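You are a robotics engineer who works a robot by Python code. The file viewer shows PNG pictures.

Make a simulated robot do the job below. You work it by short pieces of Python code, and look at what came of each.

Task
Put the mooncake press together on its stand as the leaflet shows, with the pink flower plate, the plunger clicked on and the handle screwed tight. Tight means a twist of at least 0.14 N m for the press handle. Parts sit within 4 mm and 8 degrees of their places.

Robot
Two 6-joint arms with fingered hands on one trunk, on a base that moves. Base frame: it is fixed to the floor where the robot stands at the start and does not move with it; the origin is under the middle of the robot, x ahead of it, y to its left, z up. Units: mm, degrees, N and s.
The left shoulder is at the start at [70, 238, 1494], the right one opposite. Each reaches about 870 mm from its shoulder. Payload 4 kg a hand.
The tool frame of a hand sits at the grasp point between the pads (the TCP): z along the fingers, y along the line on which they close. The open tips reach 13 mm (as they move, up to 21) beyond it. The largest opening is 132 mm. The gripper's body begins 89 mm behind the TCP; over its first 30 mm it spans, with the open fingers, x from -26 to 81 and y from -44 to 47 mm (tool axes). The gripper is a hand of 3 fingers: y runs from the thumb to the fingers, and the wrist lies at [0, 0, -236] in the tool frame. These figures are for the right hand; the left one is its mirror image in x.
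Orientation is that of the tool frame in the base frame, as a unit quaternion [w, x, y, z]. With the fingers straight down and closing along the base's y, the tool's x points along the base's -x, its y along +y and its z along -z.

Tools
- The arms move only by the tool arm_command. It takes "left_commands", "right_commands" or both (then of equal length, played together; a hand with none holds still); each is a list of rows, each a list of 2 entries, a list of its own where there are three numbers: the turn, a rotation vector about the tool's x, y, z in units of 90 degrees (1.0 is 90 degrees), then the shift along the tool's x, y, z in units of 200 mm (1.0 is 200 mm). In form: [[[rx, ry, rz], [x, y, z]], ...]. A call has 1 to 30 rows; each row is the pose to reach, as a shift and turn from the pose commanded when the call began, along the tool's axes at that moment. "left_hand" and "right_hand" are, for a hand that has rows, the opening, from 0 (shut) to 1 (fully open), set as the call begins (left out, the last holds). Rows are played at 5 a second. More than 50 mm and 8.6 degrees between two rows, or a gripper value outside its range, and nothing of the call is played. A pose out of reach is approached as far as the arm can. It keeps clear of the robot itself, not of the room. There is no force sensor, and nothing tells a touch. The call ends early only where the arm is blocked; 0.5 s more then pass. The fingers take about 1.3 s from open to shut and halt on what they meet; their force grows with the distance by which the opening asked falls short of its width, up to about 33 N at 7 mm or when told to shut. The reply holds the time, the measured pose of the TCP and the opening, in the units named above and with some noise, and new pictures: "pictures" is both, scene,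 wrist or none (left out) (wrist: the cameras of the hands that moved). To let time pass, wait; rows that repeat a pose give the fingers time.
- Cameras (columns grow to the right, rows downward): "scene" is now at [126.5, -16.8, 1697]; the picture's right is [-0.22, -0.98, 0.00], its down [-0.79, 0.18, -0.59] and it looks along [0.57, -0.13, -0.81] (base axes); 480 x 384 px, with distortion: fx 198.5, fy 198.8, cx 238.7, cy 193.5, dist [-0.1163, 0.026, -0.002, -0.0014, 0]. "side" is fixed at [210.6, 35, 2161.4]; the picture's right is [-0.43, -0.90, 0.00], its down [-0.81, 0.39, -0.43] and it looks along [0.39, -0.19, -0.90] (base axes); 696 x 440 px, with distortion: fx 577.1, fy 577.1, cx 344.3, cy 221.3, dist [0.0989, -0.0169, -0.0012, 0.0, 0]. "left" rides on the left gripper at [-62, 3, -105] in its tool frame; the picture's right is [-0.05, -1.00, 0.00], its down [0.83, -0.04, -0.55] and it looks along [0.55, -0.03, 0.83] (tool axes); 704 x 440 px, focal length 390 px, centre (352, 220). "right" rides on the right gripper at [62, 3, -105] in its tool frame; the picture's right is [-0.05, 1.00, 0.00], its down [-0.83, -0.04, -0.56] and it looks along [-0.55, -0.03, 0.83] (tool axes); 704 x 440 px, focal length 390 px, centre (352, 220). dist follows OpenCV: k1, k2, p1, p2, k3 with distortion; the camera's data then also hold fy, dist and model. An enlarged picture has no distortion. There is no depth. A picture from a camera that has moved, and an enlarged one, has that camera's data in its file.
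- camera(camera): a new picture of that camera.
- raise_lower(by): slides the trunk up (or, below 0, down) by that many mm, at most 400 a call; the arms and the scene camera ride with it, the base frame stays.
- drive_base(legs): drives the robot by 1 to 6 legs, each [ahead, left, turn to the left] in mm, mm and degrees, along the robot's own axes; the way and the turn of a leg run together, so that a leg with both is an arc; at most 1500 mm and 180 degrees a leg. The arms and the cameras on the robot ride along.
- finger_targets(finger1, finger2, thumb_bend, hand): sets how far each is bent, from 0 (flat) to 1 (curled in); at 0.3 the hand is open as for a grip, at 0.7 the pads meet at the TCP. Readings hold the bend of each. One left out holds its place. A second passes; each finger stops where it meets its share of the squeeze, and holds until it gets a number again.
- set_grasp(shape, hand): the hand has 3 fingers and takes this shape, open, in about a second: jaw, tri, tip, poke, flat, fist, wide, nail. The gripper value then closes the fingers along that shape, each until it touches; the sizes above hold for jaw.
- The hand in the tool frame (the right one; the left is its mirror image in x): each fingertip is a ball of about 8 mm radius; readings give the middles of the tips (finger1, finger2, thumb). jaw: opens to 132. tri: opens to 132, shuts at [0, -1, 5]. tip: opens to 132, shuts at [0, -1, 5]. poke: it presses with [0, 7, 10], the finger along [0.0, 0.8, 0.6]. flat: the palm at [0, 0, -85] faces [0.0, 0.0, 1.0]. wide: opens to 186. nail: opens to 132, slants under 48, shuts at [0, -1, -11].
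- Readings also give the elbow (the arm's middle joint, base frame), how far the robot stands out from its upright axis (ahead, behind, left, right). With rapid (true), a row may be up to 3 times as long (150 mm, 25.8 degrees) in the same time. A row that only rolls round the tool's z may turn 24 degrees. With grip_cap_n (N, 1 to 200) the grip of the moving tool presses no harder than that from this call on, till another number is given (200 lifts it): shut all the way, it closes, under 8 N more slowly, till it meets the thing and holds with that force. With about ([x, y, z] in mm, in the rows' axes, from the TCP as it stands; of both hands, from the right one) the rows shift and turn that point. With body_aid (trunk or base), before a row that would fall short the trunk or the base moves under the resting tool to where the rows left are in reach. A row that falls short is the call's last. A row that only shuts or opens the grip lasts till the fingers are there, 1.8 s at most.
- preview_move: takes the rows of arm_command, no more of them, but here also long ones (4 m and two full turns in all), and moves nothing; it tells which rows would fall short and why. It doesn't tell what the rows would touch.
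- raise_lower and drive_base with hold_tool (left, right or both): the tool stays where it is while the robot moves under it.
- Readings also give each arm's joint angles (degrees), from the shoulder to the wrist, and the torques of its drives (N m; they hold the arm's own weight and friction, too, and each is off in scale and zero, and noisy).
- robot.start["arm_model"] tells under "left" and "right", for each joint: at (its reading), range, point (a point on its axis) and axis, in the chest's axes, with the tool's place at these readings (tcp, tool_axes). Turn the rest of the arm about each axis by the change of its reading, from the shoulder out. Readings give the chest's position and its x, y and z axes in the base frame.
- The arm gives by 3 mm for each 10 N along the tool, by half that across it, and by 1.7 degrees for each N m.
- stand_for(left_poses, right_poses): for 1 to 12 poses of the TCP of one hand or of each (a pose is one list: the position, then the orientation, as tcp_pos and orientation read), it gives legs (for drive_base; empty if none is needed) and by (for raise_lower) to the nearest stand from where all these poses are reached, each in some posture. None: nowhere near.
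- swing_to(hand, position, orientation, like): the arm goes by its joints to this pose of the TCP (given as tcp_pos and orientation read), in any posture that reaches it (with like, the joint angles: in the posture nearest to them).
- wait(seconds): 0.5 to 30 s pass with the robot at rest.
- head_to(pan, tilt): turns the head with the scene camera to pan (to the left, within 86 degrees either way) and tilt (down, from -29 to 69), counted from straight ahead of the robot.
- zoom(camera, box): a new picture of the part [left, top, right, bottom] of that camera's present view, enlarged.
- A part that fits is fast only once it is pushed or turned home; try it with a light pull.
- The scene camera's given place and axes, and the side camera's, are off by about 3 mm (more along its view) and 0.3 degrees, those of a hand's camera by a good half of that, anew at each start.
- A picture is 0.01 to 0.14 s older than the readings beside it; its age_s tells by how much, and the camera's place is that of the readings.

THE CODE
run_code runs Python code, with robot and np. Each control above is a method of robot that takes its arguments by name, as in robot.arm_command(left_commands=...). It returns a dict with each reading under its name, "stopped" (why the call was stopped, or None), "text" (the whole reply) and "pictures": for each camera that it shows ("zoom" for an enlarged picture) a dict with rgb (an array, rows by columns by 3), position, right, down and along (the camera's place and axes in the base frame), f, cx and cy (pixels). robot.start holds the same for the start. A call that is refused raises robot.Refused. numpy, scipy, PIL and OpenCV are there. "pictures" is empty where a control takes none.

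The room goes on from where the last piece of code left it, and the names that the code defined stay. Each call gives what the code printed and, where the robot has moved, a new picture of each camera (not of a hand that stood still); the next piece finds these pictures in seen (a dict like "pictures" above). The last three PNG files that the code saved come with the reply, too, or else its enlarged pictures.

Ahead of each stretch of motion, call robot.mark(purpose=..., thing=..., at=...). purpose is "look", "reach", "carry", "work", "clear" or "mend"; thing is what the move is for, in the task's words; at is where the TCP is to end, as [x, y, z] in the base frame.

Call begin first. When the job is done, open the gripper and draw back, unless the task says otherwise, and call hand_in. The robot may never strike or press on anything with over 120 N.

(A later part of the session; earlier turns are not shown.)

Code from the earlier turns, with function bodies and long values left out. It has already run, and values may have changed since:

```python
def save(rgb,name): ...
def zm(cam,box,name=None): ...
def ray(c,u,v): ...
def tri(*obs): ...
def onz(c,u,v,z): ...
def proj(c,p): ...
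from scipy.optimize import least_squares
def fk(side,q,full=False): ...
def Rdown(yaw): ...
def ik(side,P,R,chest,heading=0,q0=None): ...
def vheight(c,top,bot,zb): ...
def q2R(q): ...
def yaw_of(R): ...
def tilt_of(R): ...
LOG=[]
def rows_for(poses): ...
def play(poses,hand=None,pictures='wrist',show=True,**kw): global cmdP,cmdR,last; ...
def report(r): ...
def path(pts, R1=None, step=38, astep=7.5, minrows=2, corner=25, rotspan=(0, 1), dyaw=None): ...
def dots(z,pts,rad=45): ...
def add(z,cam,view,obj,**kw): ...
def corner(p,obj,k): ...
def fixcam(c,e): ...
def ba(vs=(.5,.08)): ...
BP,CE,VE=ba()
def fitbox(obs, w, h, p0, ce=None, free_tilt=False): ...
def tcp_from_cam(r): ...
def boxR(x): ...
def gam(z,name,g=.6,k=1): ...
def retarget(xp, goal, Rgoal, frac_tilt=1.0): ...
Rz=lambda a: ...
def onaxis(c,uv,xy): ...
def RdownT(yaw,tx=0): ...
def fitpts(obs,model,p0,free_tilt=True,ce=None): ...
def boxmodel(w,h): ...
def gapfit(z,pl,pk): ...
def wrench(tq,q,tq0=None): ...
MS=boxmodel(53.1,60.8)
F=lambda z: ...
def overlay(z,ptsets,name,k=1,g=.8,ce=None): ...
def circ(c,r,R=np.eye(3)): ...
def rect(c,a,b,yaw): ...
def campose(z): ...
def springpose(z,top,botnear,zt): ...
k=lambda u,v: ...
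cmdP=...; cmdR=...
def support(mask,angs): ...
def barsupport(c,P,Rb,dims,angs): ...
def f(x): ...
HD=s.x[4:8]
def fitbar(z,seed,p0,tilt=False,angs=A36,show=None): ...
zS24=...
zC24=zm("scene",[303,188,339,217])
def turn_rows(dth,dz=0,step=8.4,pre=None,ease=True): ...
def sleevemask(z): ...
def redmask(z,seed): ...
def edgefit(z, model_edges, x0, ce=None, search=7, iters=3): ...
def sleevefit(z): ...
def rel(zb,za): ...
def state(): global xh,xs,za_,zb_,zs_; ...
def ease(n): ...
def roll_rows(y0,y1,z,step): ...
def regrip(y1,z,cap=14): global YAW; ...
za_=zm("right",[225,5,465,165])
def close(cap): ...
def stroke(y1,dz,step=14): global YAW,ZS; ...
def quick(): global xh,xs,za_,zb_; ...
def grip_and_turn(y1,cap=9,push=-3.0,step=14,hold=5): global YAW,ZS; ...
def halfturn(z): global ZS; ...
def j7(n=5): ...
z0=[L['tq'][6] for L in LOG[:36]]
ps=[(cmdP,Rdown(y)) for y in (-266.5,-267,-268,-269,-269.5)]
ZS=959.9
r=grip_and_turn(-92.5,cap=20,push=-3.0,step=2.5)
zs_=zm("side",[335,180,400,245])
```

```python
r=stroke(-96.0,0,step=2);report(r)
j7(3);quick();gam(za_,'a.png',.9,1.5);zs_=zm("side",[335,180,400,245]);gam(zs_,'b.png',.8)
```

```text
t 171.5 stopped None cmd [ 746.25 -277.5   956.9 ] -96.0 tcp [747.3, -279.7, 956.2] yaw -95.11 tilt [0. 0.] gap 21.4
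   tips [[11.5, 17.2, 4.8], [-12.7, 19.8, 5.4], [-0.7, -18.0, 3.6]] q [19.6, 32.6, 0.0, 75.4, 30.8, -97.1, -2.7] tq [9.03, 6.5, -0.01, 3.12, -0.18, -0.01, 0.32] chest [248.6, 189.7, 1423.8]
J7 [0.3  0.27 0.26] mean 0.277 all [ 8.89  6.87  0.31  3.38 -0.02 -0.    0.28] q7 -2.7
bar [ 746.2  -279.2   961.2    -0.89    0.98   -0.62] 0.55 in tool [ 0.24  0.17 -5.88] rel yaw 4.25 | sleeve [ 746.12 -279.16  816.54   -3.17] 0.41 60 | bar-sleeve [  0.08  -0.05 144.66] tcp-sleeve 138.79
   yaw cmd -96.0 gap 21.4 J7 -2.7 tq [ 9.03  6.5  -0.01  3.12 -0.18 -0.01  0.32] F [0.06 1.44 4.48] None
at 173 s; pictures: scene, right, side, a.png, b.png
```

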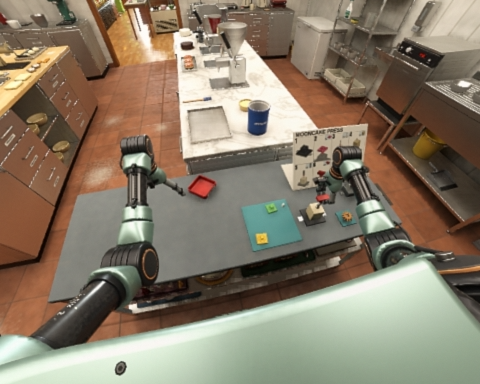

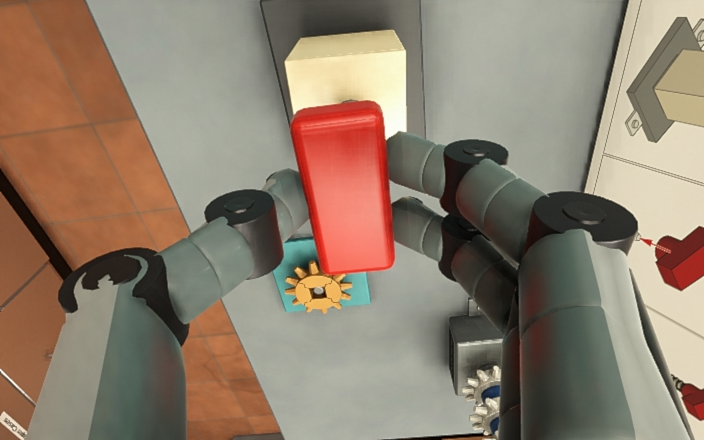

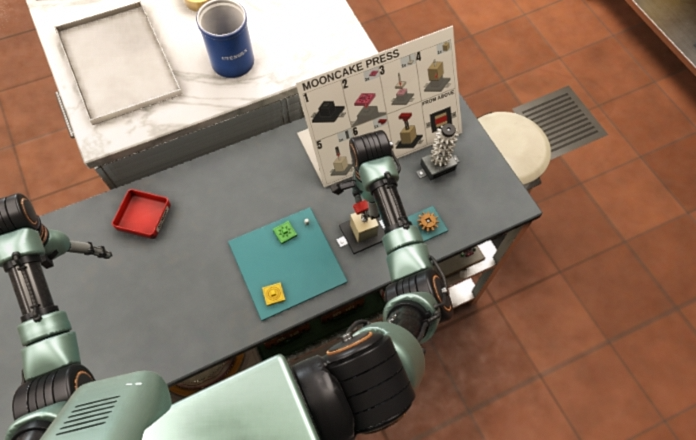

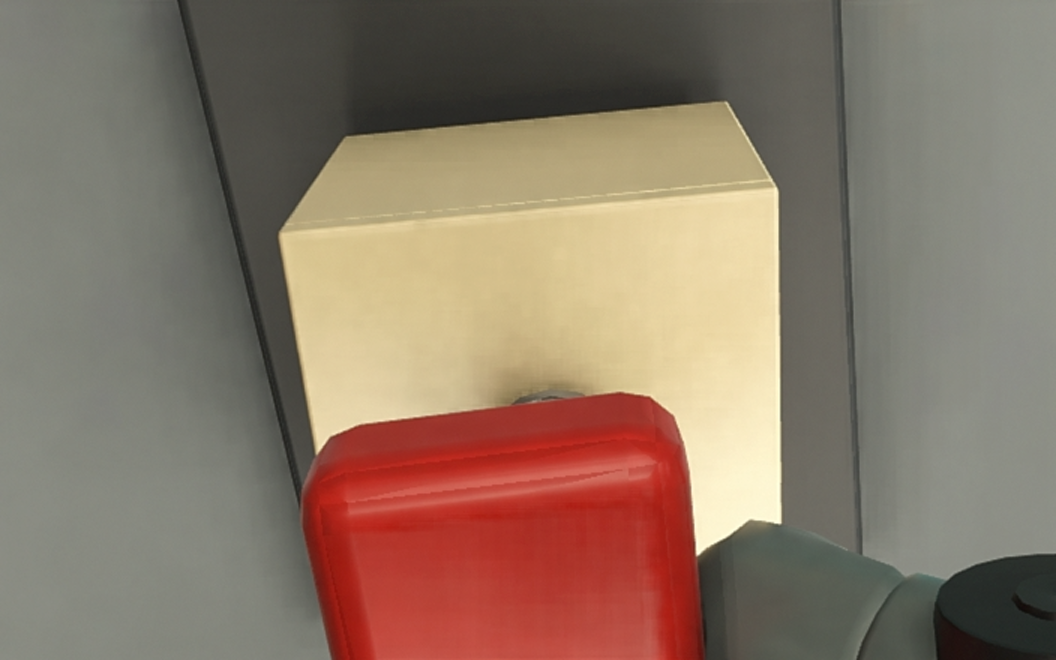

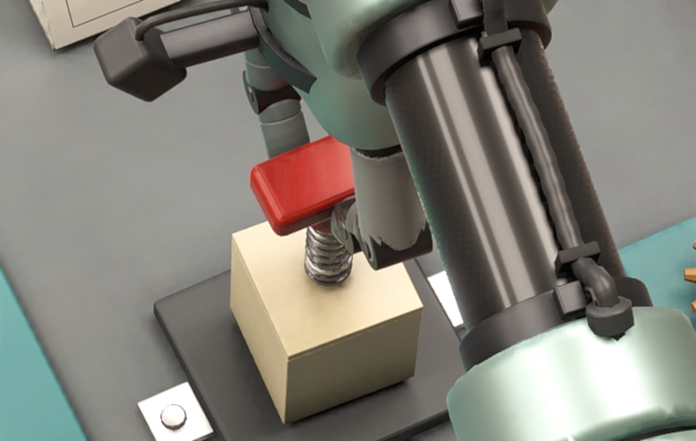

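```python
robot.mark(purpose="clear",thing="handle",at=[680,-300,1030])
p0=cmdP.copy();R0_=cmdR.copy()
pre=[(p0+[0,0,.8],Rdown(-95)),(p0+[0,0,1.5],Rdown(-94)),(p0+[0,0,2],Rdown(-93.5)),(p0+[0,0,3],Rdown(-93.5))]
sv=cmdP,cmdR;cmdP,cmdR=pre[-1]
ps=path([[746,-278,1022],[715,-350,1030]],Rdown(-93.5),step=30,corner=25);cmdP,cmdR=sv
ps=pre+ps
pv=robot.preview_move(right_commands=rows_for(ps))['text'];print(np.array([p for p,_ in ps]),pv)
if 'every row' in pv:
    robot.mark(purpose="clear",thing="handle",at=[715,-350,1030])
    r=play(ps,hand=0.7)
    zF=zm("side",[330,180,400,250]);gam(zF,'a.png',.8,1.5)
    zG=zm("scene",[298,190,338,226]);gam(zG,'b.png',.7,2)
    zH=zm("side",[210,110,480,330]);gam(zH,'c.png',.9,1.5)
```

```text
[[ 746.25 -277.5   957.7 ]
 [ 746.25 -277.5   958.4 ]
 [ 746.25 -277.5   958.9 ]
 [ 746.25 -277.5   959.9 ]
 [ 746.21 -277.58  969.56]
 [ 746.14 -277.73  988.1 ]
 [ 744.73 -280.96 1012.24]
 [ 735.8  -301.68 1024.63]
 [ 726.09 -324.23 1027.14]
 [ 718.8  -341.17 1029.02]
 [ 715.   -350.   1030.  ]] every row is in reach
right fingertips at the last pose, as now bent (base frame): [[734.0, -341.0, 1021.0], [735.0, -365.0, 1021.0], [698.0, -351.0, 1022.0]]
t 176.2 stopped None cmd [ 715. -350. 1030.] -93.5 tcp [715.2, -353.3, 1026.7] yaw -93.24 tilt [-0.08 -0.08] gap 89.6
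   tips [[11.8, 54.2, 4.7], [-11.2, 53.3, 4.4], [0.9, -54.9, 3.1]] q [16.7, 48.6, 0.0, 80.1, 46.8, -99.9, -4.2] tq [9.03, 10.47, 0.34, 4.37, 0.05, 0.03, 0.06] chest [249.6, 188.2, 1424.5]
at 176 s; pictures: scene, right, side, a.png, b.png, c.png
```

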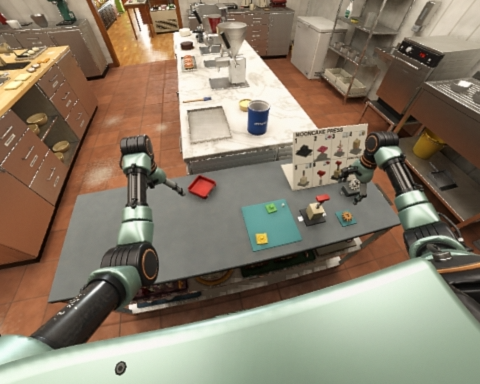

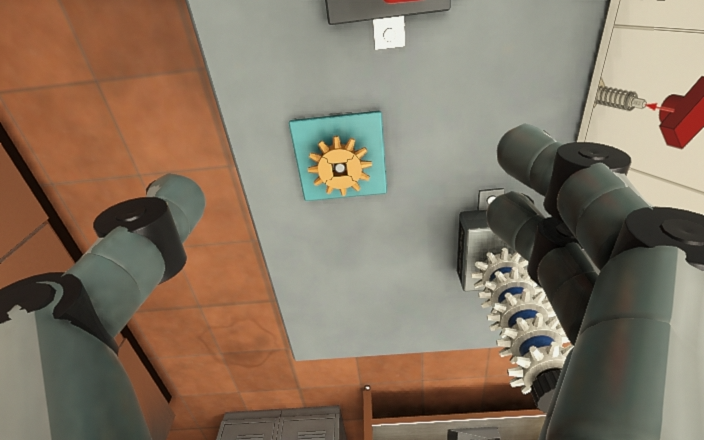

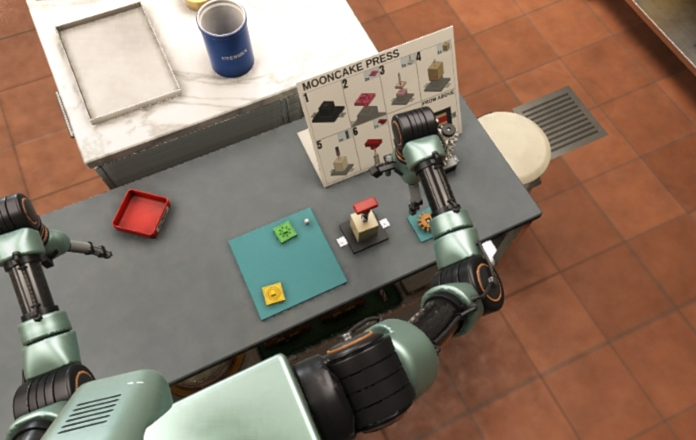

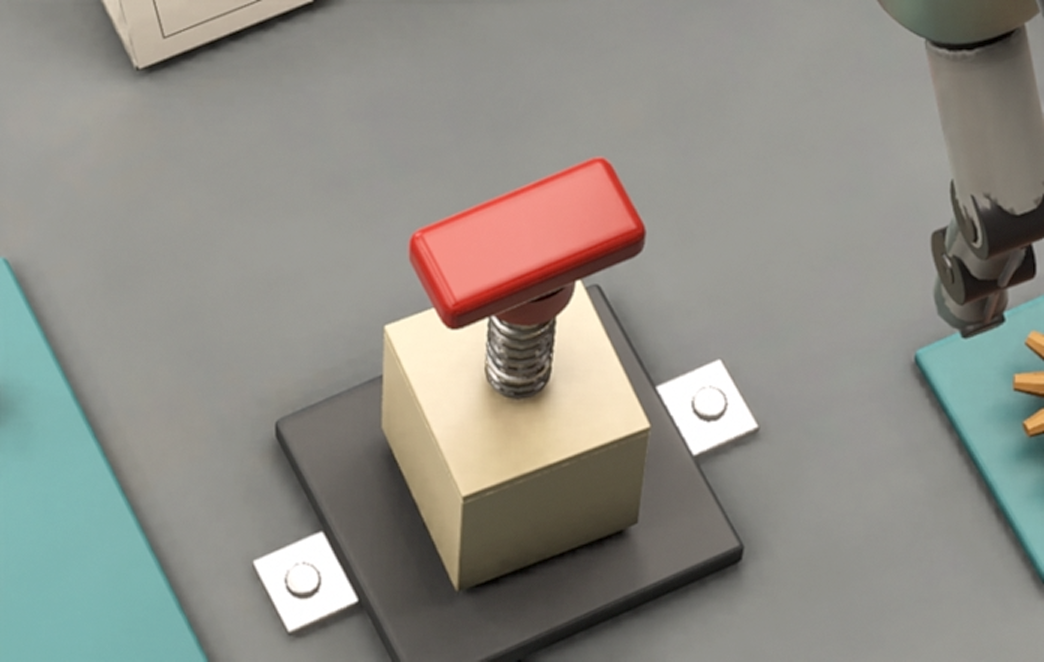

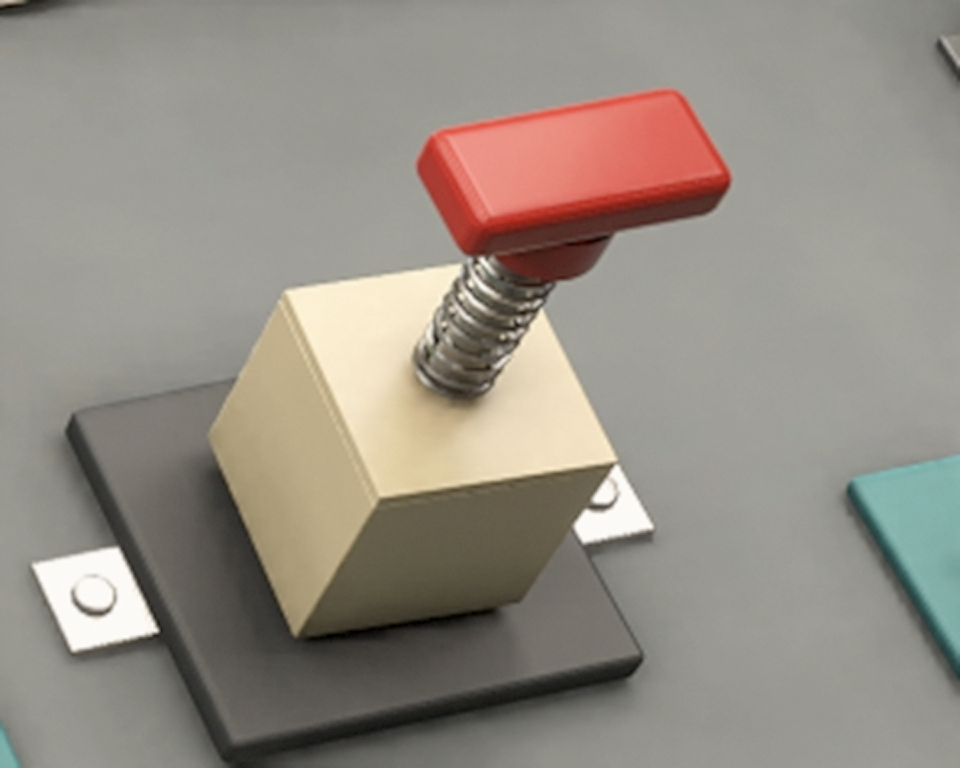

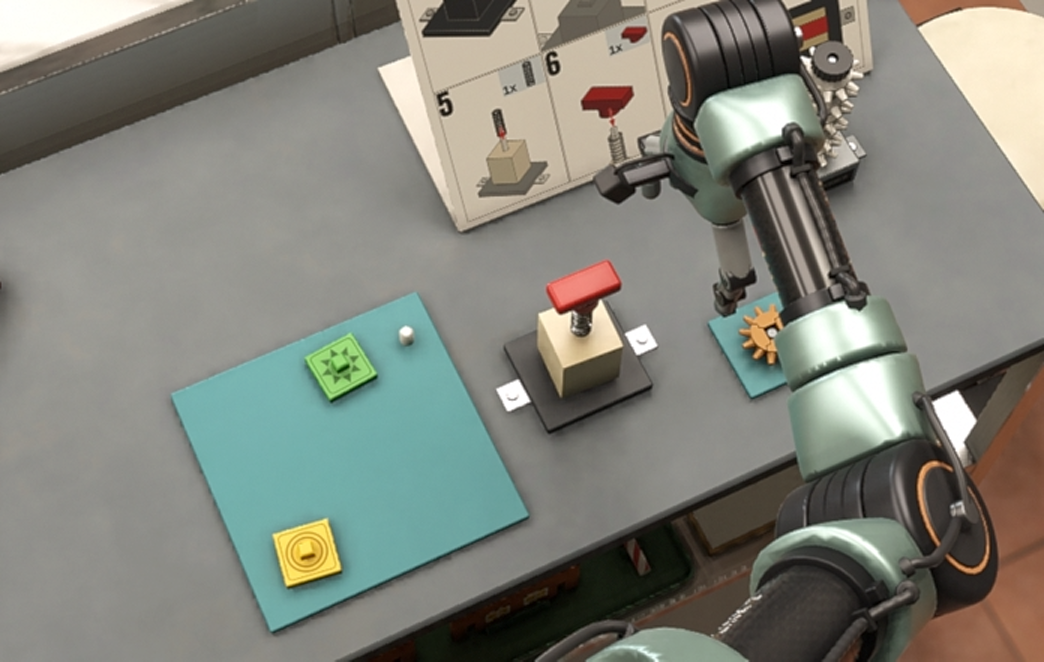

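```python
def two(obsS,zs,obsC,zc):
    def f(x):
        res=[]
        for z,d,ce in((zs,obsS,CE['side']),(zc,obsC,CE['scene'])):
            c=fixcam(z,ce)
            res+=[(proj(c,x[:3]+boxR(x)@MS[kk])-uv)*((x[:3]-c['position'])@c['along'])/c['f'] for kk,uv in d.items()]
        return np.concatenate(res)
    return least_squares(f,[747,-279,816,0]).x
h=lambda u,v:((u+.5)/2-.5,(v+.5)/2-.5)
now=two(dict(tfl=k(384,326),tnl=k(463,497),tnr=k(650,426),bnl=k(459,591),bnr=k(638,522)),zF,dict(tfl=h(284,290),tnl=h(379,500),tnr=h(616,461),bnl=h(298,637),bnr=h(518,601)),zG)
then=two(dict(tfl=(230,241),tnl=(296,361),tnr=(425,306),bnl=(292,427),bnr=(416,374)),zS24,dict(tfl=h(170,427),tnl=h(298,678),tnr=h(578,618),bfl=h(77,604)),zC24)
print('sleeve now',now,'when first seated',then)
c=fixcam(zF,CE['side']);m=redmask(zF,(350,160));an=np.radians(np.r_[130:380:6.]);s0=support(m,an)
s=least_squares(lambda x:barsupport(c,np.r_[x[:2],now[2]+144.2],Rz(x[2]),HD,an)-s0,[747,-279,0],loss='soft_l1');print('handle x,y,yaw',s.x)
```

```text
sleeve now [ 747.66 -278.36  818.53   -2.69] when first seated [ 746.59 -278.53  817.77   -0.01]
handle x,y,yaw [ 747.78 -278.41   -0.81]
at 176 s; pictures: none, as the robot has not moved
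```

Request:
hand_in()

```text
Handed in.
```

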